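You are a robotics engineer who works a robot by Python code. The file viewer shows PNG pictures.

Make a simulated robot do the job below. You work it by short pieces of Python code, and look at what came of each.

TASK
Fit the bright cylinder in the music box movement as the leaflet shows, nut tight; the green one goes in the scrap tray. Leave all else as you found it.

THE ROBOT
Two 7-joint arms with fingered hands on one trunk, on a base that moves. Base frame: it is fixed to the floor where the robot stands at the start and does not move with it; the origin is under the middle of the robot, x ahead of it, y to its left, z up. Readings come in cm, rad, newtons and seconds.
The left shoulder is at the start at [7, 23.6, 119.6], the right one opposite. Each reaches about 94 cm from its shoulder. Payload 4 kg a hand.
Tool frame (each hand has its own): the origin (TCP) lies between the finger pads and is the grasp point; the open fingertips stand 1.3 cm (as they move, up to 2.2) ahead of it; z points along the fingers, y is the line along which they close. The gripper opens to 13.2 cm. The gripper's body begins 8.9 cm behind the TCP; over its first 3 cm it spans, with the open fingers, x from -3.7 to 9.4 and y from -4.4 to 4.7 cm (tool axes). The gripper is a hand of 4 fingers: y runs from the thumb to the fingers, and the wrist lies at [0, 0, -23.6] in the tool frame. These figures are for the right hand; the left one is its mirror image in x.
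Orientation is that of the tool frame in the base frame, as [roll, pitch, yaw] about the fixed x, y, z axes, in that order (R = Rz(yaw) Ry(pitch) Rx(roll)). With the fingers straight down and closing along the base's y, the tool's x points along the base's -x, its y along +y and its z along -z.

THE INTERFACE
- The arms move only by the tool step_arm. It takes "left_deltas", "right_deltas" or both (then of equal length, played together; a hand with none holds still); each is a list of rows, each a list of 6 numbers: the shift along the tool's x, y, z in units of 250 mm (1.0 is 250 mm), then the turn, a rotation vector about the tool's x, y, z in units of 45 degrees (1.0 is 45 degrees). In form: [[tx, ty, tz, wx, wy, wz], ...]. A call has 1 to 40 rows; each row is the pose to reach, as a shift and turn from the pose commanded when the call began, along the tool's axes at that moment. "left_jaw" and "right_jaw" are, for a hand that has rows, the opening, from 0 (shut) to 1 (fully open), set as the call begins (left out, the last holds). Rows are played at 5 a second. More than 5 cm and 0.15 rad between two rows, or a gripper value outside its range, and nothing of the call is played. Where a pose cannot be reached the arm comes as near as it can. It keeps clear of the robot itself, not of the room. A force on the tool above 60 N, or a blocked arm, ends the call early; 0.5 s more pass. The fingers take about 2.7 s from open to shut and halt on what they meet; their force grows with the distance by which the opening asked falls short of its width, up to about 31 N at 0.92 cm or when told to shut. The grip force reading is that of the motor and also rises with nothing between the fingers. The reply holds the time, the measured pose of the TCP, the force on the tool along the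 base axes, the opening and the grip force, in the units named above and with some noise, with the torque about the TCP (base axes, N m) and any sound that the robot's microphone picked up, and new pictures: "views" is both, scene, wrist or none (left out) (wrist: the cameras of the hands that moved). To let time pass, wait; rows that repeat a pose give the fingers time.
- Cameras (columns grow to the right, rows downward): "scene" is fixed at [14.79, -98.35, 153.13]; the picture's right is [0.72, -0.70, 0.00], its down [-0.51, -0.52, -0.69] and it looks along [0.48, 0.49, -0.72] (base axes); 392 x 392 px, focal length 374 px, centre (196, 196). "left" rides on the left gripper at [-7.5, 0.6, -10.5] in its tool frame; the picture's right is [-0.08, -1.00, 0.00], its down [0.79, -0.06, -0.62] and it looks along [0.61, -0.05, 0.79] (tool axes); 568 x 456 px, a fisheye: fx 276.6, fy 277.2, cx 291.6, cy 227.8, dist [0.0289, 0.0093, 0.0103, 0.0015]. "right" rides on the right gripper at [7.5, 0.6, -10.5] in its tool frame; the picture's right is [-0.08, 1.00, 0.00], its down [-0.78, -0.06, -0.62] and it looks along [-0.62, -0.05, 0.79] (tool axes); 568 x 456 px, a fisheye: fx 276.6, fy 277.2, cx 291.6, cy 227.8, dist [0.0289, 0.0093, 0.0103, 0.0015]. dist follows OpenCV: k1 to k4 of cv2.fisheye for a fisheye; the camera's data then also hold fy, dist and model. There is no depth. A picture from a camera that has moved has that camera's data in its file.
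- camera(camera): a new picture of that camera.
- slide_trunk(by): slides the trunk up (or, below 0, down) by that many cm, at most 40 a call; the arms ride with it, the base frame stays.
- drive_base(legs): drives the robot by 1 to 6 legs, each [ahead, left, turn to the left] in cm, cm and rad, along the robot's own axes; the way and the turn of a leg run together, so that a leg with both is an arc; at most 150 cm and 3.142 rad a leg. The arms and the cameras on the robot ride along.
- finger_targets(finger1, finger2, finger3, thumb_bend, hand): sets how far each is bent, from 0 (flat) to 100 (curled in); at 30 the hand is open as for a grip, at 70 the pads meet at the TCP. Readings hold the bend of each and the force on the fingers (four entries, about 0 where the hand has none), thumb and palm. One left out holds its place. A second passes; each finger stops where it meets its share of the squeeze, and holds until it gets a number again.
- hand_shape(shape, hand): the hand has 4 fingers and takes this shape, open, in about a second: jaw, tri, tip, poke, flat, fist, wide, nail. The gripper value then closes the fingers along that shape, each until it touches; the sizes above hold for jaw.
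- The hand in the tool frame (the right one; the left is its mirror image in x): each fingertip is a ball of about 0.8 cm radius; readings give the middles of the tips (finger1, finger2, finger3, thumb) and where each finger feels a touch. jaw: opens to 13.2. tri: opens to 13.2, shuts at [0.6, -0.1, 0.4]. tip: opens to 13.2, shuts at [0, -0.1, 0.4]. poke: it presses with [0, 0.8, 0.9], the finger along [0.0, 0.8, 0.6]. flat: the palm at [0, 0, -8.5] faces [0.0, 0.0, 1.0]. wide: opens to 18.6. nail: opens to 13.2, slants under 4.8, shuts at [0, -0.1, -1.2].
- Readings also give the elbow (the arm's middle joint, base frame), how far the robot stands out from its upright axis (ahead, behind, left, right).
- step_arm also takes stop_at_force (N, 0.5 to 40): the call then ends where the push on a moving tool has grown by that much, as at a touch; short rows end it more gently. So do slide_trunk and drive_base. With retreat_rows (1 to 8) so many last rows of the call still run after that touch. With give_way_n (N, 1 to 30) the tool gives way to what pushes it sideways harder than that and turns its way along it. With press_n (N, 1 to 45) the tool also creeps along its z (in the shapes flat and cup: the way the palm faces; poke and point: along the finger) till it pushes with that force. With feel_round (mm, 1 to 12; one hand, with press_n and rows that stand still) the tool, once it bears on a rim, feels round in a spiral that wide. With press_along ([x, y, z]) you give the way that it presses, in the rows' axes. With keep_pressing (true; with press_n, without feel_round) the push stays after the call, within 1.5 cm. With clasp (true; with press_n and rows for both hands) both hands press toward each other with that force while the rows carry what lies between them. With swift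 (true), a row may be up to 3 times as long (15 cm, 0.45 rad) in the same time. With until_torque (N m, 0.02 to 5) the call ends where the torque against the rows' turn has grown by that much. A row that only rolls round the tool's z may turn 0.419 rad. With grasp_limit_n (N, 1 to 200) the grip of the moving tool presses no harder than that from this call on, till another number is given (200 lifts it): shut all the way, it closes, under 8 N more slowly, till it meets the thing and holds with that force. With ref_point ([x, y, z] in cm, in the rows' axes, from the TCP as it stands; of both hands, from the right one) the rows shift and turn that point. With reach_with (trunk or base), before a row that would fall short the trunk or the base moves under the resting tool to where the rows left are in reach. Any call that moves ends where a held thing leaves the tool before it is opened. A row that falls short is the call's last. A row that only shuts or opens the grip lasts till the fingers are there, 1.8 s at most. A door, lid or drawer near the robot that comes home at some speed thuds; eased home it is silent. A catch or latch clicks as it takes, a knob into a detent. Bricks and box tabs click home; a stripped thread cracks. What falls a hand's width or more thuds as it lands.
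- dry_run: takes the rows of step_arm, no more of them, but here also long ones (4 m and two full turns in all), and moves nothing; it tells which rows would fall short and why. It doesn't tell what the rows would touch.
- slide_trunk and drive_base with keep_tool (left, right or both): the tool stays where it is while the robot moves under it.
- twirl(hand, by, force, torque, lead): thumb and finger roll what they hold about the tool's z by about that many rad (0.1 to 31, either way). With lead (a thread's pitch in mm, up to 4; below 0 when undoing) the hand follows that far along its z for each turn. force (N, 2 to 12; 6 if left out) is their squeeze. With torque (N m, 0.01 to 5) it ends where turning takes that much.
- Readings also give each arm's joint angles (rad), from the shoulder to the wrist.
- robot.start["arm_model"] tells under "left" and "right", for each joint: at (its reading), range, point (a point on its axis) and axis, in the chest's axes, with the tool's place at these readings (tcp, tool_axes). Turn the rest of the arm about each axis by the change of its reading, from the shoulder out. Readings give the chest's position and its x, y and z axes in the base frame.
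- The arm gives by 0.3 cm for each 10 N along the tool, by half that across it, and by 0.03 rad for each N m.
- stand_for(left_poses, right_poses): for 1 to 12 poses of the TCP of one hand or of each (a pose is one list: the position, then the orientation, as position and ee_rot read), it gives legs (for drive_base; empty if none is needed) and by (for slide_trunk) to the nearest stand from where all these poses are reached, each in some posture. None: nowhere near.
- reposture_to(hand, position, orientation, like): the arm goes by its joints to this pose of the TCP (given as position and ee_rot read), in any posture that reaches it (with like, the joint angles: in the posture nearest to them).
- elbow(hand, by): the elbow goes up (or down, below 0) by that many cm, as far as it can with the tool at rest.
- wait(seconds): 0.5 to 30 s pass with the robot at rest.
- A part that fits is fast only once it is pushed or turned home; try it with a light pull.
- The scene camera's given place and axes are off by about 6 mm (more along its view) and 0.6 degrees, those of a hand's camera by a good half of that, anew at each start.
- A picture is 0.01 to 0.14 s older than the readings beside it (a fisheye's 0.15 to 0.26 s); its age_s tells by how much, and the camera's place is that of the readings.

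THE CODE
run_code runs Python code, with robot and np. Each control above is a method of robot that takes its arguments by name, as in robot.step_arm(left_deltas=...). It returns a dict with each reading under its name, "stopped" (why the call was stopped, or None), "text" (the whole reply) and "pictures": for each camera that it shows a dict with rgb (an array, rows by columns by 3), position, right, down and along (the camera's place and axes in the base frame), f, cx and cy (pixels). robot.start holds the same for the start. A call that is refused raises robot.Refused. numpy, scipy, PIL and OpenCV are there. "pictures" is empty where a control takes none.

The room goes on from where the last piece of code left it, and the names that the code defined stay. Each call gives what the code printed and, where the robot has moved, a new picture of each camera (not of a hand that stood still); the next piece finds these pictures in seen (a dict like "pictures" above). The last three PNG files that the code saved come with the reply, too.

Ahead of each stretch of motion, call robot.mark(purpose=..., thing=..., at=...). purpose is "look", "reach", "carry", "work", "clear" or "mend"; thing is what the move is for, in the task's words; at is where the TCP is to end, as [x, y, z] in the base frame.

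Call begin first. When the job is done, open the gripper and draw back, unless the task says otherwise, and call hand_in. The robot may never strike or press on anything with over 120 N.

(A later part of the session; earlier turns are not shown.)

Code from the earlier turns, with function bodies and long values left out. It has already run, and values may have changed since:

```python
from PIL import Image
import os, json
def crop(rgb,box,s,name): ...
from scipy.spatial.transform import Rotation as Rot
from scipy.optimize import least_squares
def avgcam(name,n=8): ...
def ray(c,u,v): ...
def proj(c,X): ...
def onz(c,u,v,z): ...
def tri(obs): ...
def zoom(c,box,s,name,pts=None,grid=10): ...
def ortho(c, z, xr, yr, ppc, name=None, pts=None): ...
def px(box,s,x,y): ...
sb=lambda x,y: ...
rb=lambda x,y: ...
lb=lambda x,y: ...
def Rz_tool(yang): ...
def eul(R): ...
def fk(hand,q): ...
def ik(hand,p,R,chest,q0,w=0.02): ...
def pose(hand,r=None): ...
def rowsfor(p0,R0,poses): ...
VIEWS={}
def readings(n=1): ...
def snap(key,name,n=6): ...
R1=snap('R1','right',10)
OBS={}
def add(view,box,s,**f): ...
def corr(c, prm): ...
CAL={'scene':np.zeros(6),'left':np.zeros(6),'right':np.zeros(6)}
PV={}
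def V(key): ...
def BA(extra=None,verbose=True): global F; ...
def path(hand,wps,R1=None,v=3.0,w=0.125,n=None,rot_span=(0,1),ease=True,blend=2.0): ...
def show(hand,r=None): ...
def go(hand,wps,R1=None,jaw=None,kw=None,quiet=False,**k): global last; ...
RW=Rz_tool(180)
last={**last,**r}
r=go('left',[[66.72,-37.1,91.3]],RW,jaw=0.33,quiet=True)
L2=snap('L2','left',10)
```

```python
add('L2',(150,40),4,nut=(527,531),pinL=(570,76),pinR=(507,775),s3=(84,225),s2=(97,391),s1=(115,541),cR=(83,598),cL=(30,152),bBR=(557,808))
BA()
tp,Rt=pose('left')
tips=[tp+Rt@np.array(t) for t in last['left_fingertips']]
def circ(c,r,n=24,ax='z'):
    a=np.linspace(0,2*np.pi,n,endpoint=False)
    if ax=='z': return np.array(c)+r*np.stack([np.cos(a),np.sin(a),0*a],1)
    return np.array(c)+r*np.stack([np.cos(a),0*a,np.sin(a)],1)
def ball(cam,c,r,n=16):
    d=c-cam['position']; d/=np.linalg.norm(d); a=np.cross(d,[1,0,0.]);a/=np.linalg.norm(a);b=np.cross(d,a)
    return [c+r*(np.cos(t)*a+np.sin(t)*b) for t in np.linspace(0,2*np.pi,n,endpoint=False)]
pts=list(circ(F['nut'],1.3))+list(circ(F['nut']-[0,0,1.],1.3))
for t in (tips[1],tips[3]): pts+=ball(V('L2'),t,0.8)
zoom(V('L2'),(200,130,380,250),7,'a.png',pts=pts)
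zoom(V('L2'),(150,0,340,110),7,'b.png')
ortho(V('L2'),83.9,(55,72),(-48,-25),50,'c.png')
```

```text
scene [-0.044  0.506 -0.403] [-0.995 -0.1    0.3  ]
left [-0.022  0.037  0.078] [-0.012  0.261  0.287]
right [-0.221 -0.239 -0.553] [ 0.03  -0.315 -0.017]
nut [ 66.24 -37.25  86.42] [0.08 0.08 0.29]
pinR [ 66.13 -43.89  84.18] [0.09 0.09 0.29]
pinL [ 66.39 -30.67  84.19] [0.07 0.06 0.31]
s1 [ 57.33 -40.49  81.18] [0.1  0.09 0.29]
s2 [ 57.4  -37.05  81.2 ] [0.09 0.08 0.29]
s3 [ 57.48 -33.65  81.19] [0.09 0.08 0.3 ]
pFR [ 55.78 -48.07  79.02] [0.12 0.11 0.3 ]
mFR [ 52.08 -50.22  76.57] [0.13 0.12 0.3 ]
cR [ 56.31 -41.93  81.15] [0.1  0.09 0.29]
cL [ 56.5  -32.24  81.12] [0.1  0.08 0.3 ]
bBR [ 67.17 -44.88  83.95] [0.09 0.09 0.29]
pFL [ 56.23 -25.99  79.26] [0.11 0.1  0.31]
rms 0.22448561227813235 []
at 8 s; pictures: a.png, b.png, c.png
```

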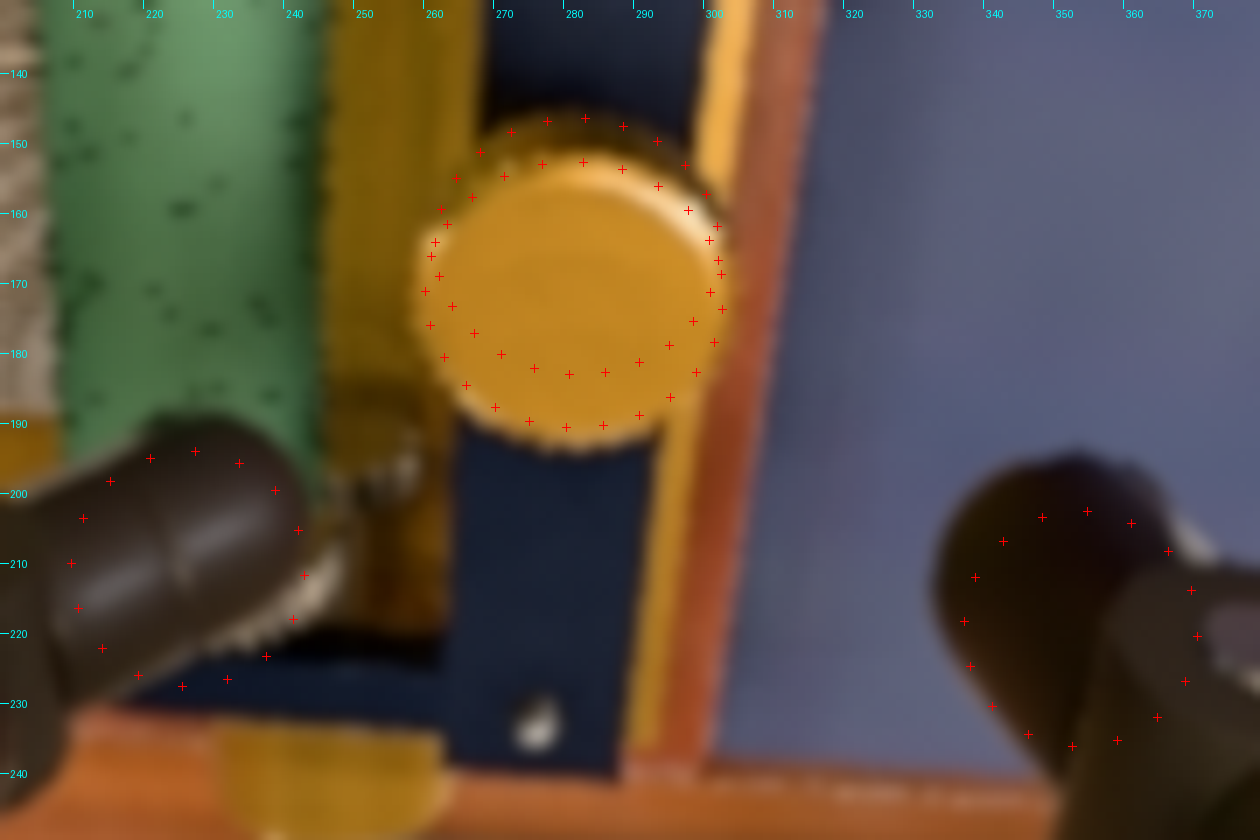

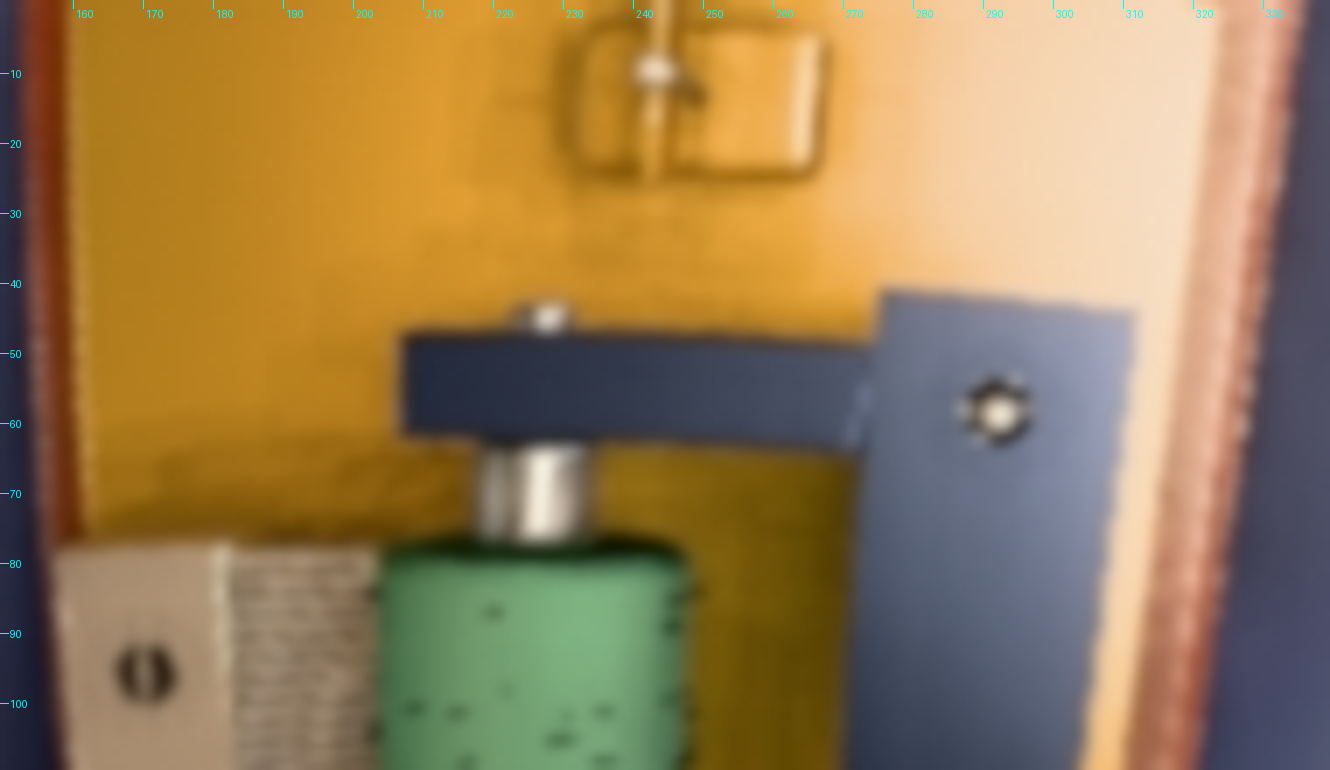

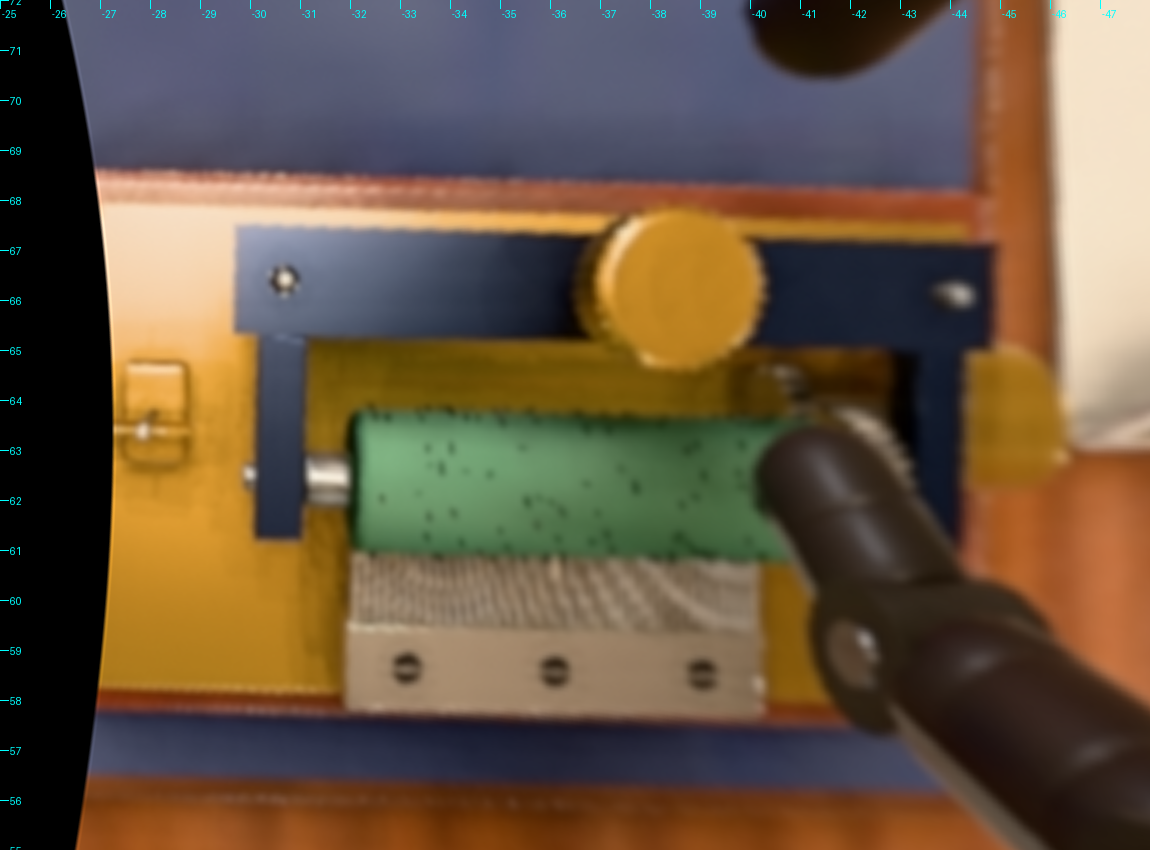

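```python
def tipcheck(key,hand,r,box,s,name,idx=(0,1,3)):
    c=V(key); nom=VIEWS[key]
    tp,Rt=pose(hand,r)
    pts=[]
    for i in idx: pts+=ball(c,tp+Rt@np.array(r[hand+'_fingertips'][i]),0.8 if i<3 else .9)
    zoom(c,box,s,name,pts=pts)
    return Image.open(name).copy()
ims=[tipcheck('L0','left',robot.start,(95,130,185,250),6,'t.png',(0,1,2)),tipcheck('L0','left',robot.start,(395,185,485,305),6,'t.png'),
     tipcheck('R0','right',robot.start,(395,130,485,250),6,'t.png',(0,1,2)),tipcheck('R0','right',robot.start,(105,185,195,305),6,'t.png')]
o=Image.new('RGB',(1080,1440))
for i,im in enumerate(ims): o.paste(im,((i%2)*540,(i//2)*720))
o=Image.fromarray((255*(np.array(o)/255.)**.6).astype(np.uint8)); o.save('a.png'); os.remove('t.png')
```

```text
at 8 s; pictures: a.png
```

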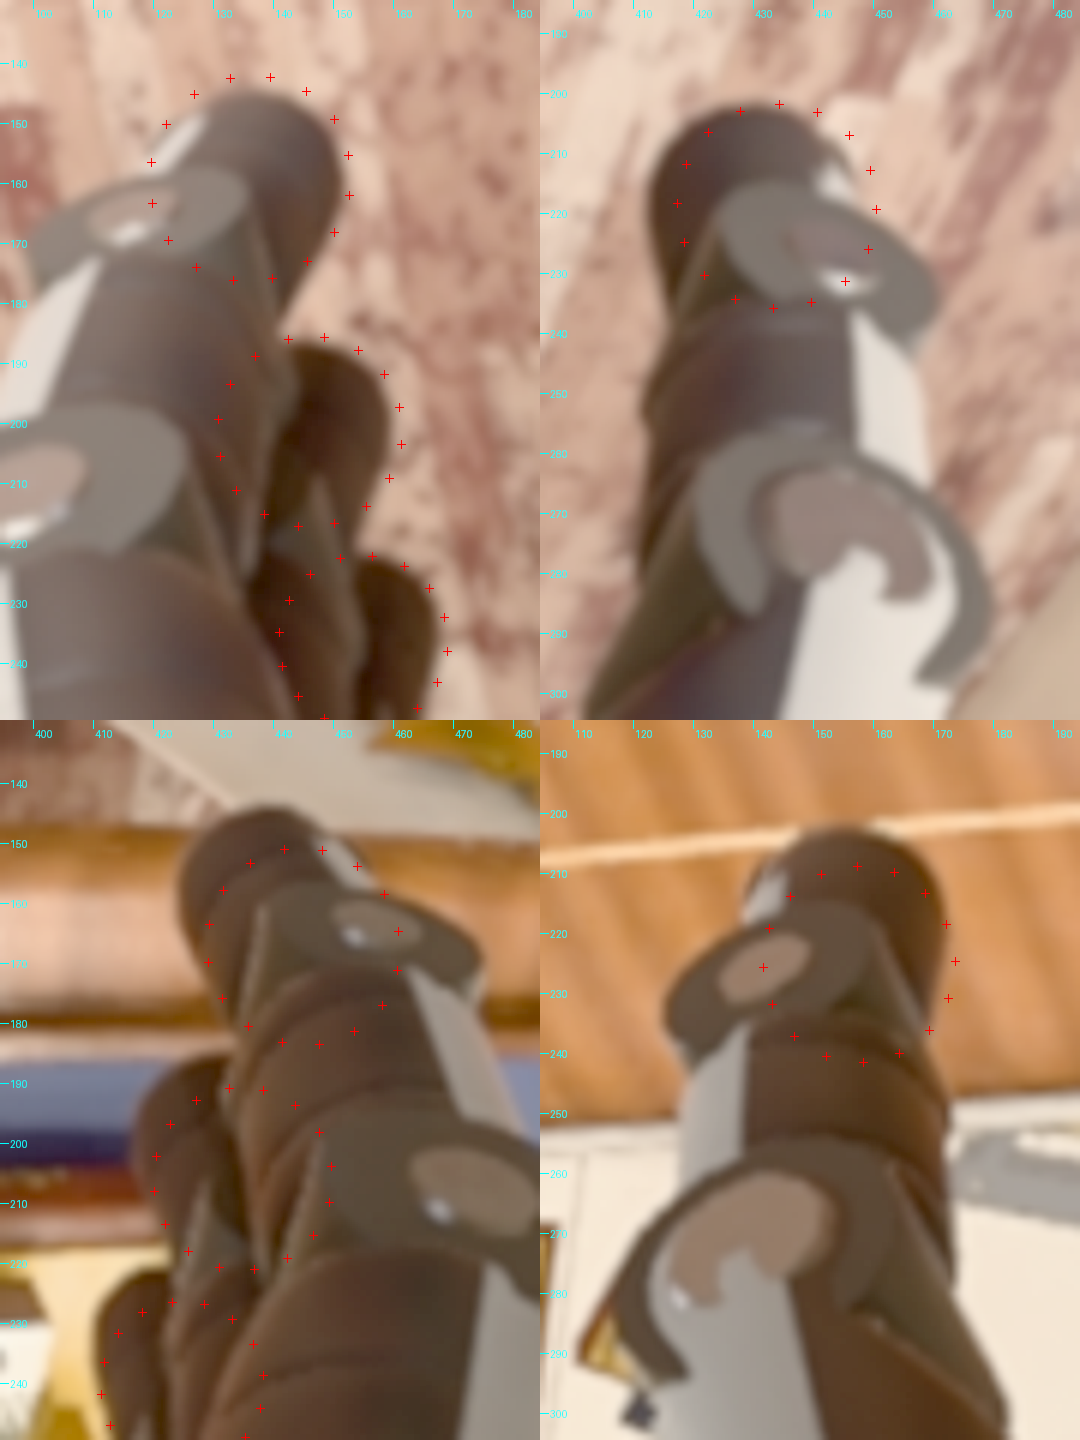

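```python
r=robot.camera(camera='left'); print(r.keys()); print(r['text'])
print(open('now.json').read()[:1500])
def toolfromcam(c,hand,ref=None):
    # nominal mount from start
    c0=robot.start['pictures'][hand]; p0,R0=pose(hand,robot.start)
    B0=np.stack([c0['right'],c0['down'],c0['along']],1); B=np.stack([c['right'],c['down'],c['along']],1)
    print('mount',R0.T@(c0['position']-p0),(R0.T@B0).T)
toolfromcam(L2,'left');toolfromcam(R1,'right')
p,Rt=pose('left'); print(Rt.T@(L2['position']-p),(Rt.T@np.stack([L2['right'],L2['down'],L2['along']],1)).T)
print([robot.camera(camera='left')['pictures']['left']['position'] for i in range(4)])
```

```text
dict_keys(['stopped', 'text', 'taken', 'pictures'])
taken
{"scene": "pics/085_scene", "right": "pics/085_right", "left": "pics/085_left"}
mount [ -7.49    0.608 -10.44 ] [[-0.079 -0.997  0.002]
 [ 0.784 -0.063 -0.617]
 [ 0.616 -0.047  0.787]]
mount [  7.431   0.73  -10.404] [[-0.079  0.997  0.001]
 [-0.784 -0.062 -0.618]
 [-0.616 -0.049  0.786]]
[ -7.561   0.48  -10.191] [[-0.075 -0.997 -0.   ]
 [ 0.785 -0.059 -0.617]
 [ 0.615 -0.046  0.787]]
[array([ 66.23, -29.54, 101.66]), array([ 66.23, -29.54, 101.66]), array([ 66.23, -29.54, 101.66]), array([ 66.23, -29.54, 101.66])]
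at 8 s; pictures: none, as the robot has not moved
```

```python
def orth(B):
    U,_,Vt=np.linalg.svd(B); return U@Vt
MOUNT={'left':(np.array([-7.5,.6,-10.5]),orth(np.array([[-0.0785,-0.997,0.0],[0.785,-0.062,-0.617],[0.615,-0.048,0.787]]).T)),
       'right':(np.array([7.5,.6,-10.5]),orth(np.array([[-0.0785,0.997,0.0],[-0.785,-0.062,-0.617],[-0.615,-0.048,0.787]]).T))}
def tool_of(c,hand):
    B=orth(np.stack([c['right'],c['down'],c['along']],1)); R=B@MOUNT[hand][1].T
    return c['position']-R@MOUNT[hand][0],R
def toolcam(hand,cal=None):
    c=dict(VIEWS['L0']); c['position']=MOUNT[hand][0]; c['right'],c['down'],c['along']=MOUNT[hand][1].T
    return corr(c,(cal or CAL)[hand])
TIPS={'left':[([-2.3,7.4,.5],(136,160.5)),([0,7.4,.5],(145,201.5)),([2.3,7.4,.5],(154,236)),([0,-7.58,.42],(429,218.5))],
      'right':[([2.3,7.4,.5],(439.5,159.5)),([0,7.4,.5],(431,200)),([-2.3,7.4,.5],(423.5,234.5)),([0,-7.58,.42],(155.5,219))]}
def tipres(cal,X):
    d={h:np.array([proj(toolcam(h,cal),p)-uv for p,uv in TIPS[h]]) for h in TIPS}
    m=d['right']*[-1,1]
    return np.r_[((d['left']+m)/2).ravel()/2.5,(d['left']-m).ravel()/1.0]
BA(tipres)
print({h:np.array([proj(toolcam(h),p)-uv for p,uv in TIPS[h]]).round(1).tolist() for h in TIPS})
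print({k:v.round(3) for k,v in PV.items()})
print(tool_of(L2,'left'))
```

```text
scene [-0.082  0.381  0.071] [-0.846 -0.085  0.326]
left [ 0.141  0.045 -0.047] [-0.075  0.107  0.253]
right [ 0.072  0.16  -0.511] [ 0.169 -0.346 -0.012]
nut [ 66.38 -37.13  86.71] [0.06 0.07 0.14]
pinR [ 66.26 -43.74  84.46] [0.06 0.07 0.13]
pinL [ 66.52 -30.63  84.52] [0.05 0.06 0.16]
s1 [ 57.53 -40.35  81.5 ] [0.07 0.07 0.13]
s2 [ 57.6  -36.94  81.52] [0.06 0.07 0.13]
s3 [ 57.68 -33.57  81.51] [0.07 0.07 0.14]
pFR [ 55.98 -47.89  79.33] [0.09 0.09 0.15]
mFR [ 52.29 -50.02  76.9 ] [0.09 0.09 0.16]
cR [ 56.5  -41.78  81.48] [0.07 0.07 0.13]
cL [ 56.71 -32.18  81.44] [0.07 0.07 0.14]
bBR [ 67.29 -44.71  84.24] [0.07 0.08 0.13]
pFL [ 56.26 -26.    79.36] [0.1  0.09 0.17]
rms 0.2508574859420242 []
{'left': [[-0.4, 0.3], [0.1, 0.0], [0.5, -0.1], [1.0, 1.0]], 'right': [[0.2, 1.2], [0.4, 0.4], [-0.5, -0.3], [-0.5, 0.4]]}
{'L0': array([ 0.002,  0.003,  0.   , -0.   ,  0.   ,  0.   ]), 'L1': array([-0.048, -0.009, -0.004,  0.   , -0.001, -0.   ]), 'L2': array([ 0.017,  0.019,  0.012, -0.   ,  0.   ,  0.   ]), 'R0': array([-0.046,  0.021,  0.005, -0.001, -0.002,  0.   ]), 'R1': array([ 0.02 , -0.042, -0.018,  0.001,  0.001, -0.001])}
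(array([ 66.787, -37.035,  91.154]), array([[-0.003, -1.   , -0.002],
       [-1.   ,  0.003,  0.001],
       [-0.001,  0.002, -1.   ]]))
at 8 s; pictures: none, as the robot has not moved
```

```python
def sync(hand,c=None):
    # take the settled pose from the hand's camera
    global last
    c=c or robot.camera(camera=hand)['pictures'][hand]
    p,R=tool_of(c,hand); last[hand+'_position']=p.tolist(); last[hand+'_ee_rot']=Rot.from_matrix(R).as_euler('xyz').tolist()
    return p,R
CMD={'left':(np.array([66.72,-37.1,91.3]),RW)}
a,b=pose('left'); c_,_=sync('left',L2)
last['left_position']=((a+c_)/2).tolist()
r=go('left',[[66.38,-37.17,89.0],[66.38,-37.17,86.55]],RW,v=1.5,quiet=True); show('left')
L3=snap('L3','left',8); print(tool_of(L3,'left'))
zoom(V('L3'),(190,130,390,280),6,'a.png',pts=list(circ(F['nut'],1.35)))
```

```text
t 9.4 stopped None
  left position [66.42, -37.12, 86.57]
  left ee_rot [3.139, 0.001, -1.57]
  left ft_force [-0.2, -0.2, -0.3]
  left moment [-0.01, 0.05, -0.02]
  left grip_width 4.36
  left grasp_force 0.0
  left finger forces [0.0, 0.0, 0.0, 0.1, 0.0, 0.0]
  left fingertips [[-2.24, 9.87, -0.91], [0.08, 2.97, 0.56], [2.25, 9.88, -0.98], [-0.03, -3.11, 0.29]]
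  left joint angles [1.806, -0.19, -1.937, 1.377, -1.208, 0.304, 0.016]
(array([ 66.401, -37.289,  86.508]), array([[-0.   , -1.   , -0.003],
       [-1.   ,  0.   ,  0.   ],
       [-0.   ,  0.003, -1.   ]]))
at 9 s; pictures: scene, left, a.png
```

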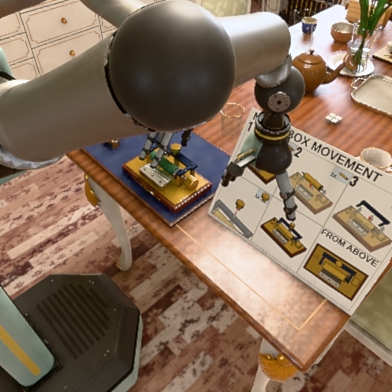

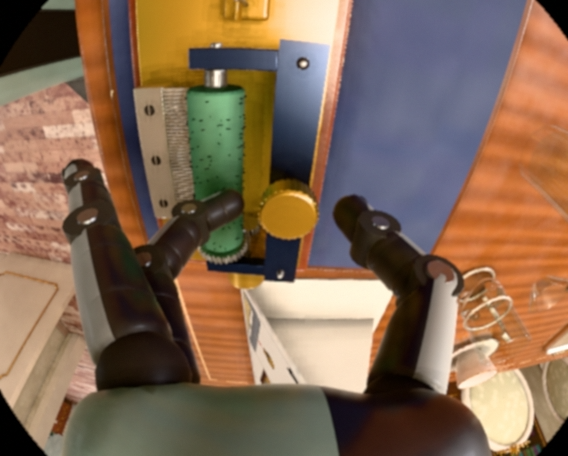

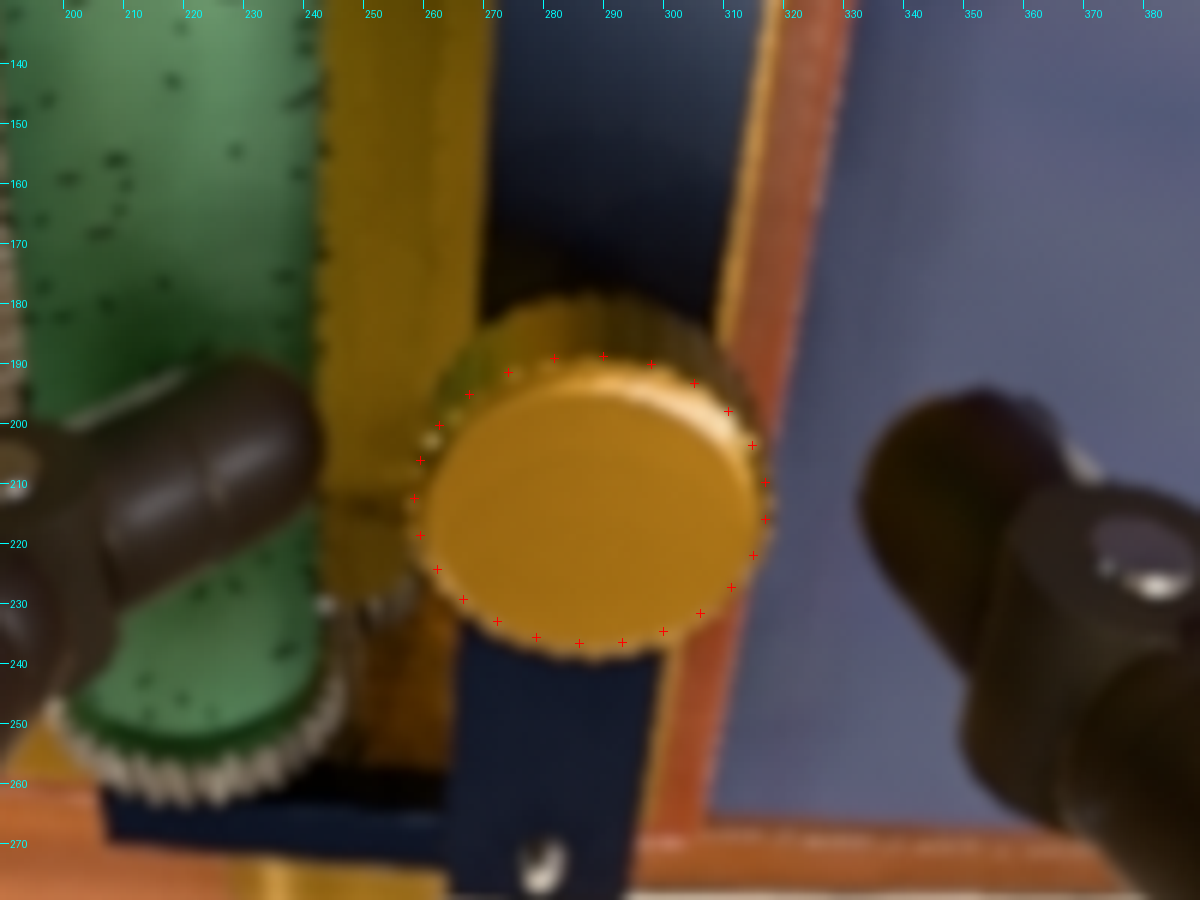

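```python
NUT_GRIP=(np.array([66.40,-37.20,86.54]),RW)
robot.mark(purpose='work',thing='thumb nut (undo)',at=[66.38,-37.17,87.0])
r=robot.twirl(hand='left',by=-25,force=8,lead=-1.0); last={**last,**r}
print(r['text'])
```

```text
time_s: 74.2
left_position: [66.23, -37.1, 86.81]
left_ee_rot: [-3.139, 0.002, 1.054]
left_ft_force: [0.1, -0.5, 0.3]
left_mean force: [0.39, -0.37, -0.22]
left_moment: [0.0, 0.0, -0.02]
left_grip_width: 3.4
left_grasp_force: 0.1
left_shape: tip
left_bend: [2.0, 60.0, 8.0, 60.0]
left_finger forces: [0.0, 0.0, 0.1, 0.0, 0.1, 0.0]
left_fingertips: [[-2.3, 10.22, -1.2], [-0.01, 2.57, 0.45], [2.28, 9.56, -0.59], [-0.06, -2.71, 0.37]]
left_joint angles: [1.613, -0.154, -1.684, 1.304, -1.463, 0.07, 2.519]
left_elbow: [59.21, -9.56, 121.32]
right_position: [59.19, -70.59, 98.28]
right_ee_rot: [3.139, -0.001, 3.138]
right_ft_force: [-0.6, 0.8, -0.7]
right_mean force: [-0.14, 0.0, -0.01]
right_moment: [0.04, -0.03, -0.02]
right_grip_width: 13.19
right_grasp_force: 0.1
right_shape: jaw
right_bend: [30.0, 30.0, 30.0, 30.0]
right_finger forces: [0.0, 0.0, 0.1, 0.0, 0.1, 0.1]
right_fingertips: [[2.3, 7.47, 0.55], [0.08, 7.36, 0.49], [-2.3, 7.31, 0.5], [-0.01, -7.58, 0.48]]
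right_joint angles: [-0.204, 2.154, 0.072, 2.044, -1.147, 0.426, 0.648]
right_elbow: [31.88, -77.08, 138.37]
trunk travel left (down, up): [-68.1, 25.9]
robot x, y, heading: [18.14, -24.37, -0.0]
stands out: [59.0, 28.8, 29.9, 61.1]
chest position: [18.64, -24.81, 120.11]
chest axes: [[1.0, -0.0053, -0.0032], [0.0053, 1.0, 0.0022], [0.0032, -0.0022, 1.0]]
fingers rolled: -15.184
strokes: 6
at 74 s; pictures: scene, left
```

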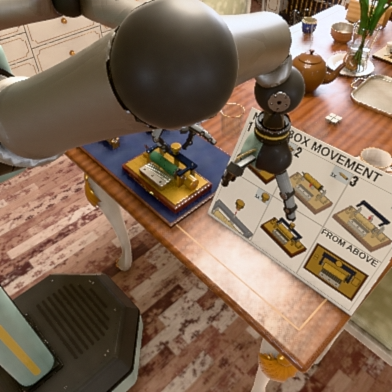

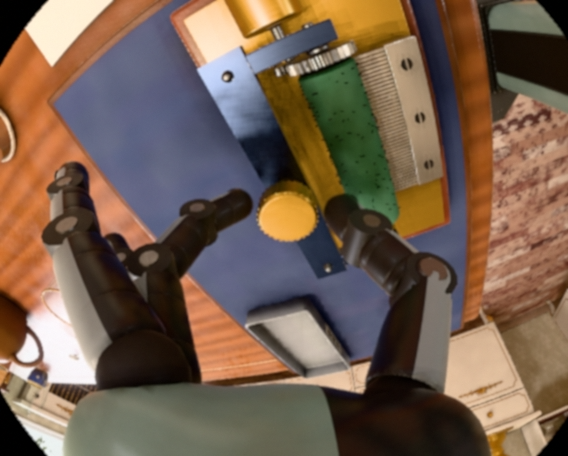

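```python
L4=snap('L4','left',8); print(tool_of(L4,'left'))
zoom(V('L4'),(180,10,450,290),4.5,'a.png',pts=list(circ(F['nut'],1.35)))
zoom(V('L3'),(120,30,350,290),4.5,'b.png')
```

```text
(array([ 66.318, -37.088,  86.799]), array([[ 0.496,  0.868, -0.001],
       [ 0.868, -0.496, -0.003],
       [-0.003,  0.   , -1.   ]]))
at 74 s; pictures: a.png, b.png
```

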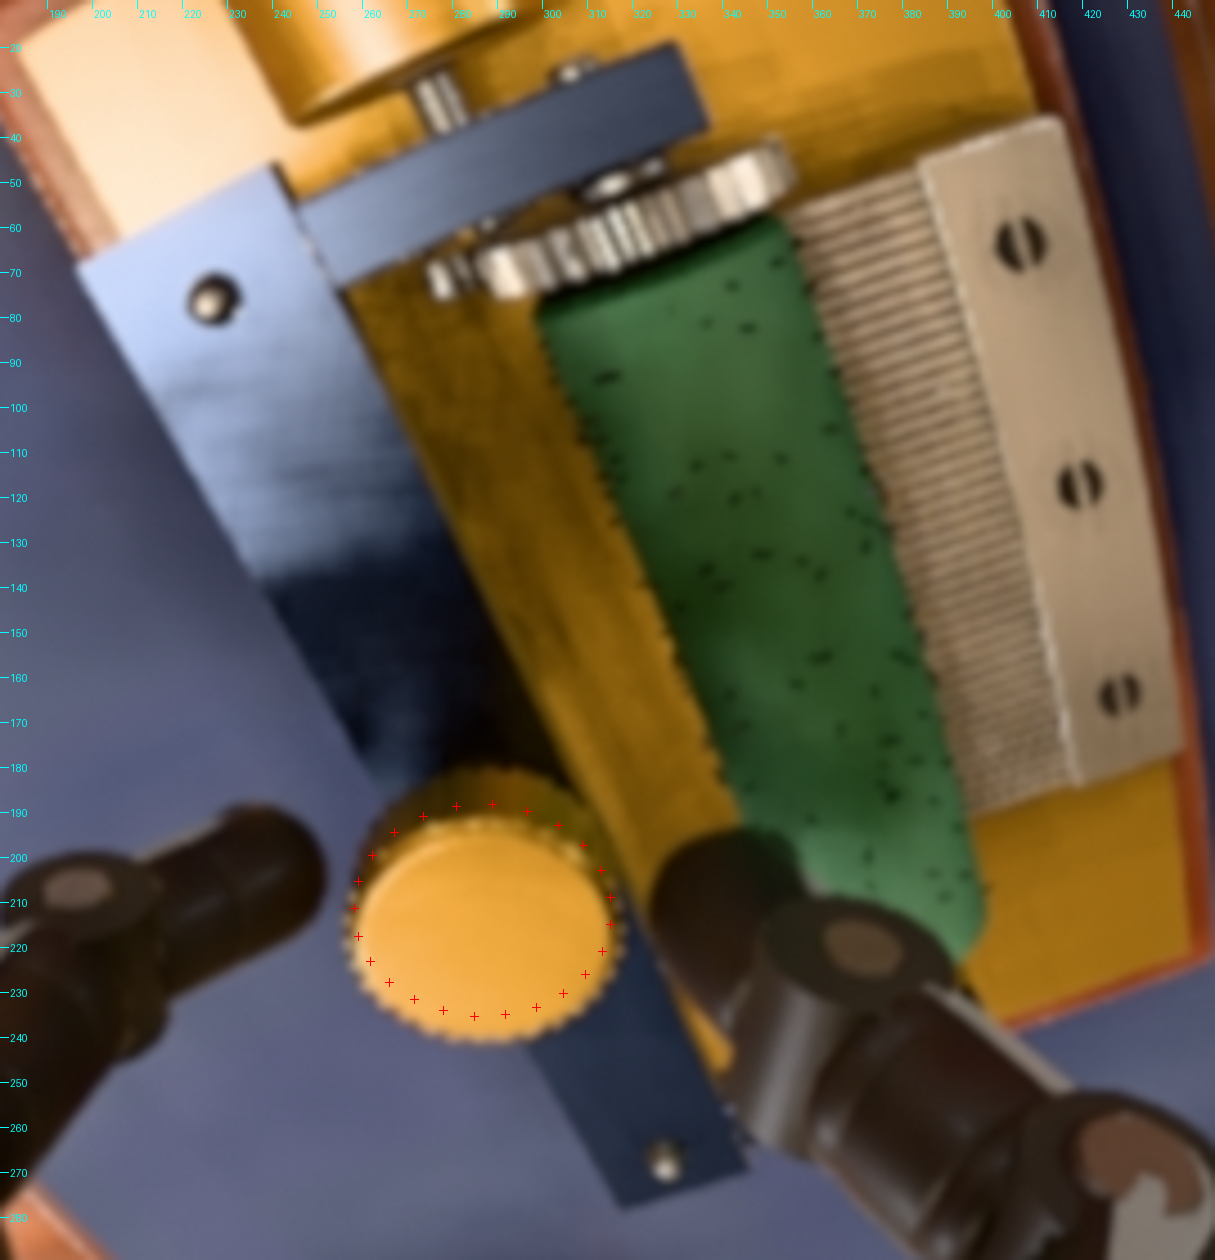

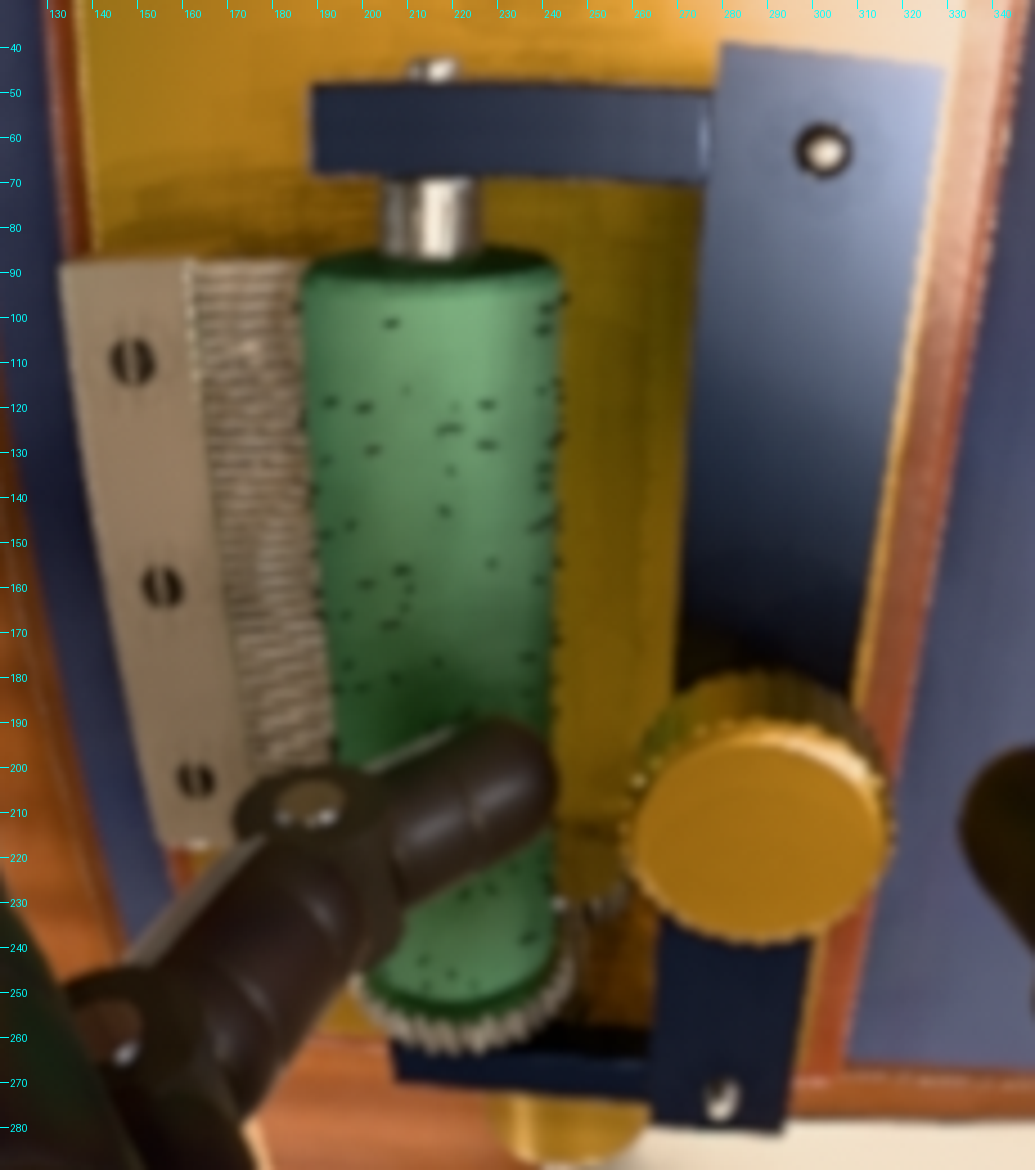

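```python
add('L4',(180,10),4.5,s1=(1021,244),s2=(1080,485),s3=(1120,694),cR=(1058,113),cL=(1186,748),bBR=(76,267),bBL=(622,1210),bFR=(276,162),bFL=(751,1168),aR1=(679,42),aR2=(711,123),pFL=(1192,947))
add('L3',(120,30),4.5,s3=(133,362),s2=(162,587),s1=(196,780),cL=(60,260),cR=(158,850),bBL=(945,66),bFL=(721,42),bBR=(783,1135),bFR=(650,1128),aL1=(311,85),aL2=(311,174),aR1=(395,1080))
add('L2',(150,0),7,bBL=(1136,312),bFL=(881,289),aL1=(401,332),aL2=(401,435))
add('L1',(280,80),6,aL1=(364,677),aL2=(417,684),bFL=(385,437),bFR=(1219,567))
BA(tipres)
for z in (86.9,87.0,87.1,87.2): print(z,onz(V('L4'),*px((180,10),4.5,484,930),z))
r=robot.twirl(hand='left',by=-15,force=8,lead=-1.3); last={**last,**r}
print(r['text'])
```

```text
scene [-0.085  0.377  0.081] [-0.858 -0.083  0.351]
left [ 0.118  0.014 -0.09 ] [-0.138  0.133  0.28 ]
right [ 0.11   0.148 -0.551] [ 0.184 -0.442 -0.004]
nut [ 66.37 -37.15  86.7 ] [0.04 0.05 0.12]
pinR [ 66.25 -43.76  84.46] [0.04 0.05 0.12]
pinL [ 66.51 -30.64  84.5 ] [0.04 0.04 0.14]
s1 [ 57.51 -40.36  81.5 ] [0.04 0.04 0.11]
s2 [ 57.59 -36.97  81.51] [0.04 0.04 0.11]
s3 [ 57.68 -33.59  81.51] [0.04 0.04 0.11]
pFR [ 55.96 -47.91  79.34] [0.08 0.07 0.15]
mFR [ 52.27 -50.04  76.91] [0.08 0.07 0.15]
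cR [ 56.5  -41.8   81.49] [0.05 0.04 0.11]
cL [ 56.71 -32.17  81.43] [0.04 0.04 0.11]
bBR [ 67.3  -44.76  84.21] [0.04 0.04 0.11]
pFL [ 56.28 -26.01  79.37] [0.05 0.06 0.12]
bBL [ 67.61 -29.67  84.27] [0.03 0.04 0.12]
bFR [ 65.08 -44.7   84.17] [0.04 0.05 0.12]
bFL [ 65.47 -29.64  84.28] [0.03 0.04 0.11]
aR1 [ 61.02 -44.07  84.12] [0.04 0.04 0.12]
aL1 [ 61.38 -30.06  84.16] [0.07 0.04 0.21]
aL2 [ 61.35 -30.97  84.16] [0.08 0.04 0.22]
rms 0.2946951403712114 [(('L4', 'bBR'), [1.3, -0.0]), (('L3', 'bBR'), [0.9, 0.8])]
86.9 [ 66.379 -37.161  86.9  ]
87.0 [ 66.347 -37.225  87.   ]
87.1 [ 66.315 -37.289  87.1  ]
87.2 [ 66.282 -37.353  87.2  ]
time_s: 130.9
left_position: [66.28, -37.18, 87.5]
left_ee_rot: [-3.133, 0.003, 1.048]
left_ft_force: [-1.0, -0.9, -1.3]
left_moment: [-0.03, -0.02, 0.01]
left_grip_width: 2.23
left_grasp_force: 7.5
left_shape: tip
left_bend: [22.0, 63.0, 15.0, 63.0]
left_finger forces: [0.0, 7.3, 0.0, 0.0, 7.3, 0.0]
left_fingertips: [[-2.31, 8.16, 0.17], [0.03, 1.93, 0.5], [2.36, 8.92, -0.13], [0.0, -2.11, 0.33]]
left_touch: [-, [0.02, 1.43, 0.5], -, [0.06, -1.37, 0.31]]
left_joint angles: [1.681, -0.164, -1.758, 1.316, -1.4, 0.161, 2.536]
left_elbow: [58.88, -9.73, 123.42]
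right_position: [59.2, -70.59, 98.28]
right_ee_rot: [3.139, -0.001, 3.138]
right_ft_force: [-0.9, 0.2, 0.9]
right_moment: [0.03, 0.02, 0.0]
right_grip_width: 13.19
right_grasp_force: 0.1
right_shape: jaw
right_bend: [30.0, 30.0, 30.0, 30.0]
right_finger forces: [0.1, 0.0, 0.1, 0.0, 0.0, 0.0]
right_fingertips: [[2.3, 7.47, 0.55], [0.08, 7.36, 0.49], [-2.3, 7.31, 0.5], [-0.01, -7.58, 0.48]]
right_joint angles: [-0.204, 2.154, 0.072, 2.044, -1.147, 0.426, 0.648]
right_elbow: [31.88, -77.08, 138.37]
trunk travel left (down, up): [-68.0, 26.0]
robot x, y, heading: [18.14, -24.37, -0.0]
stands out: [58.5, 28.8, 29.9, 61.1]
chest position: [18.65, -24.81, 120.08]
chest axes: [[1.0, -0.0053, -0.0033], [0.0053, 1.0, 0.0022], [0.0033, -0.0022, 1.0]]
fingers rolled: -12.566
strokes: 5
stopped: it has come off its thread and is still held
at 131 s; pictures: scene, left
```

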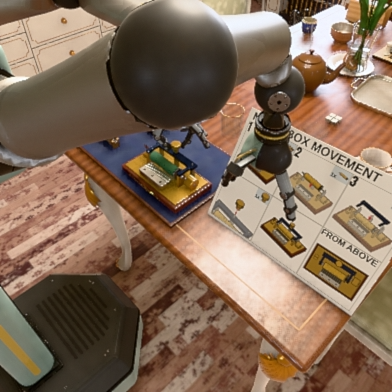

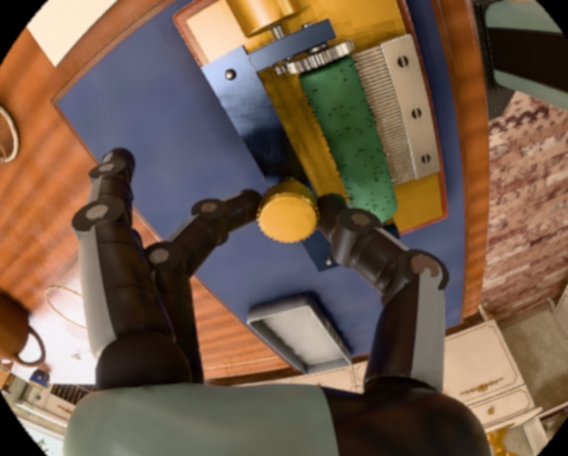

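```python
L5=snap('L5','left',8); NUT_OFF=tool_of(L5,'left'); print(NUT_OFF)
zoom(V('L5'),(220,160,360,280),7,'c.png')
ortho(V('L1'),76.9,(50,84),(-32,6),30,'a.png')
zoom(V('L1'),(40,0,260,200),5,'b.png')
```

```text
(array([ 66.368, -37.083,  87.415]), array([[ 0.5  ,  0.866, -0.007],
       [ 0.866, -0.5  ,  0.004],
       [-0.   , -0.008, -1.   ]]))
at 131 s; pictures: c.png, a.png, b.png
```

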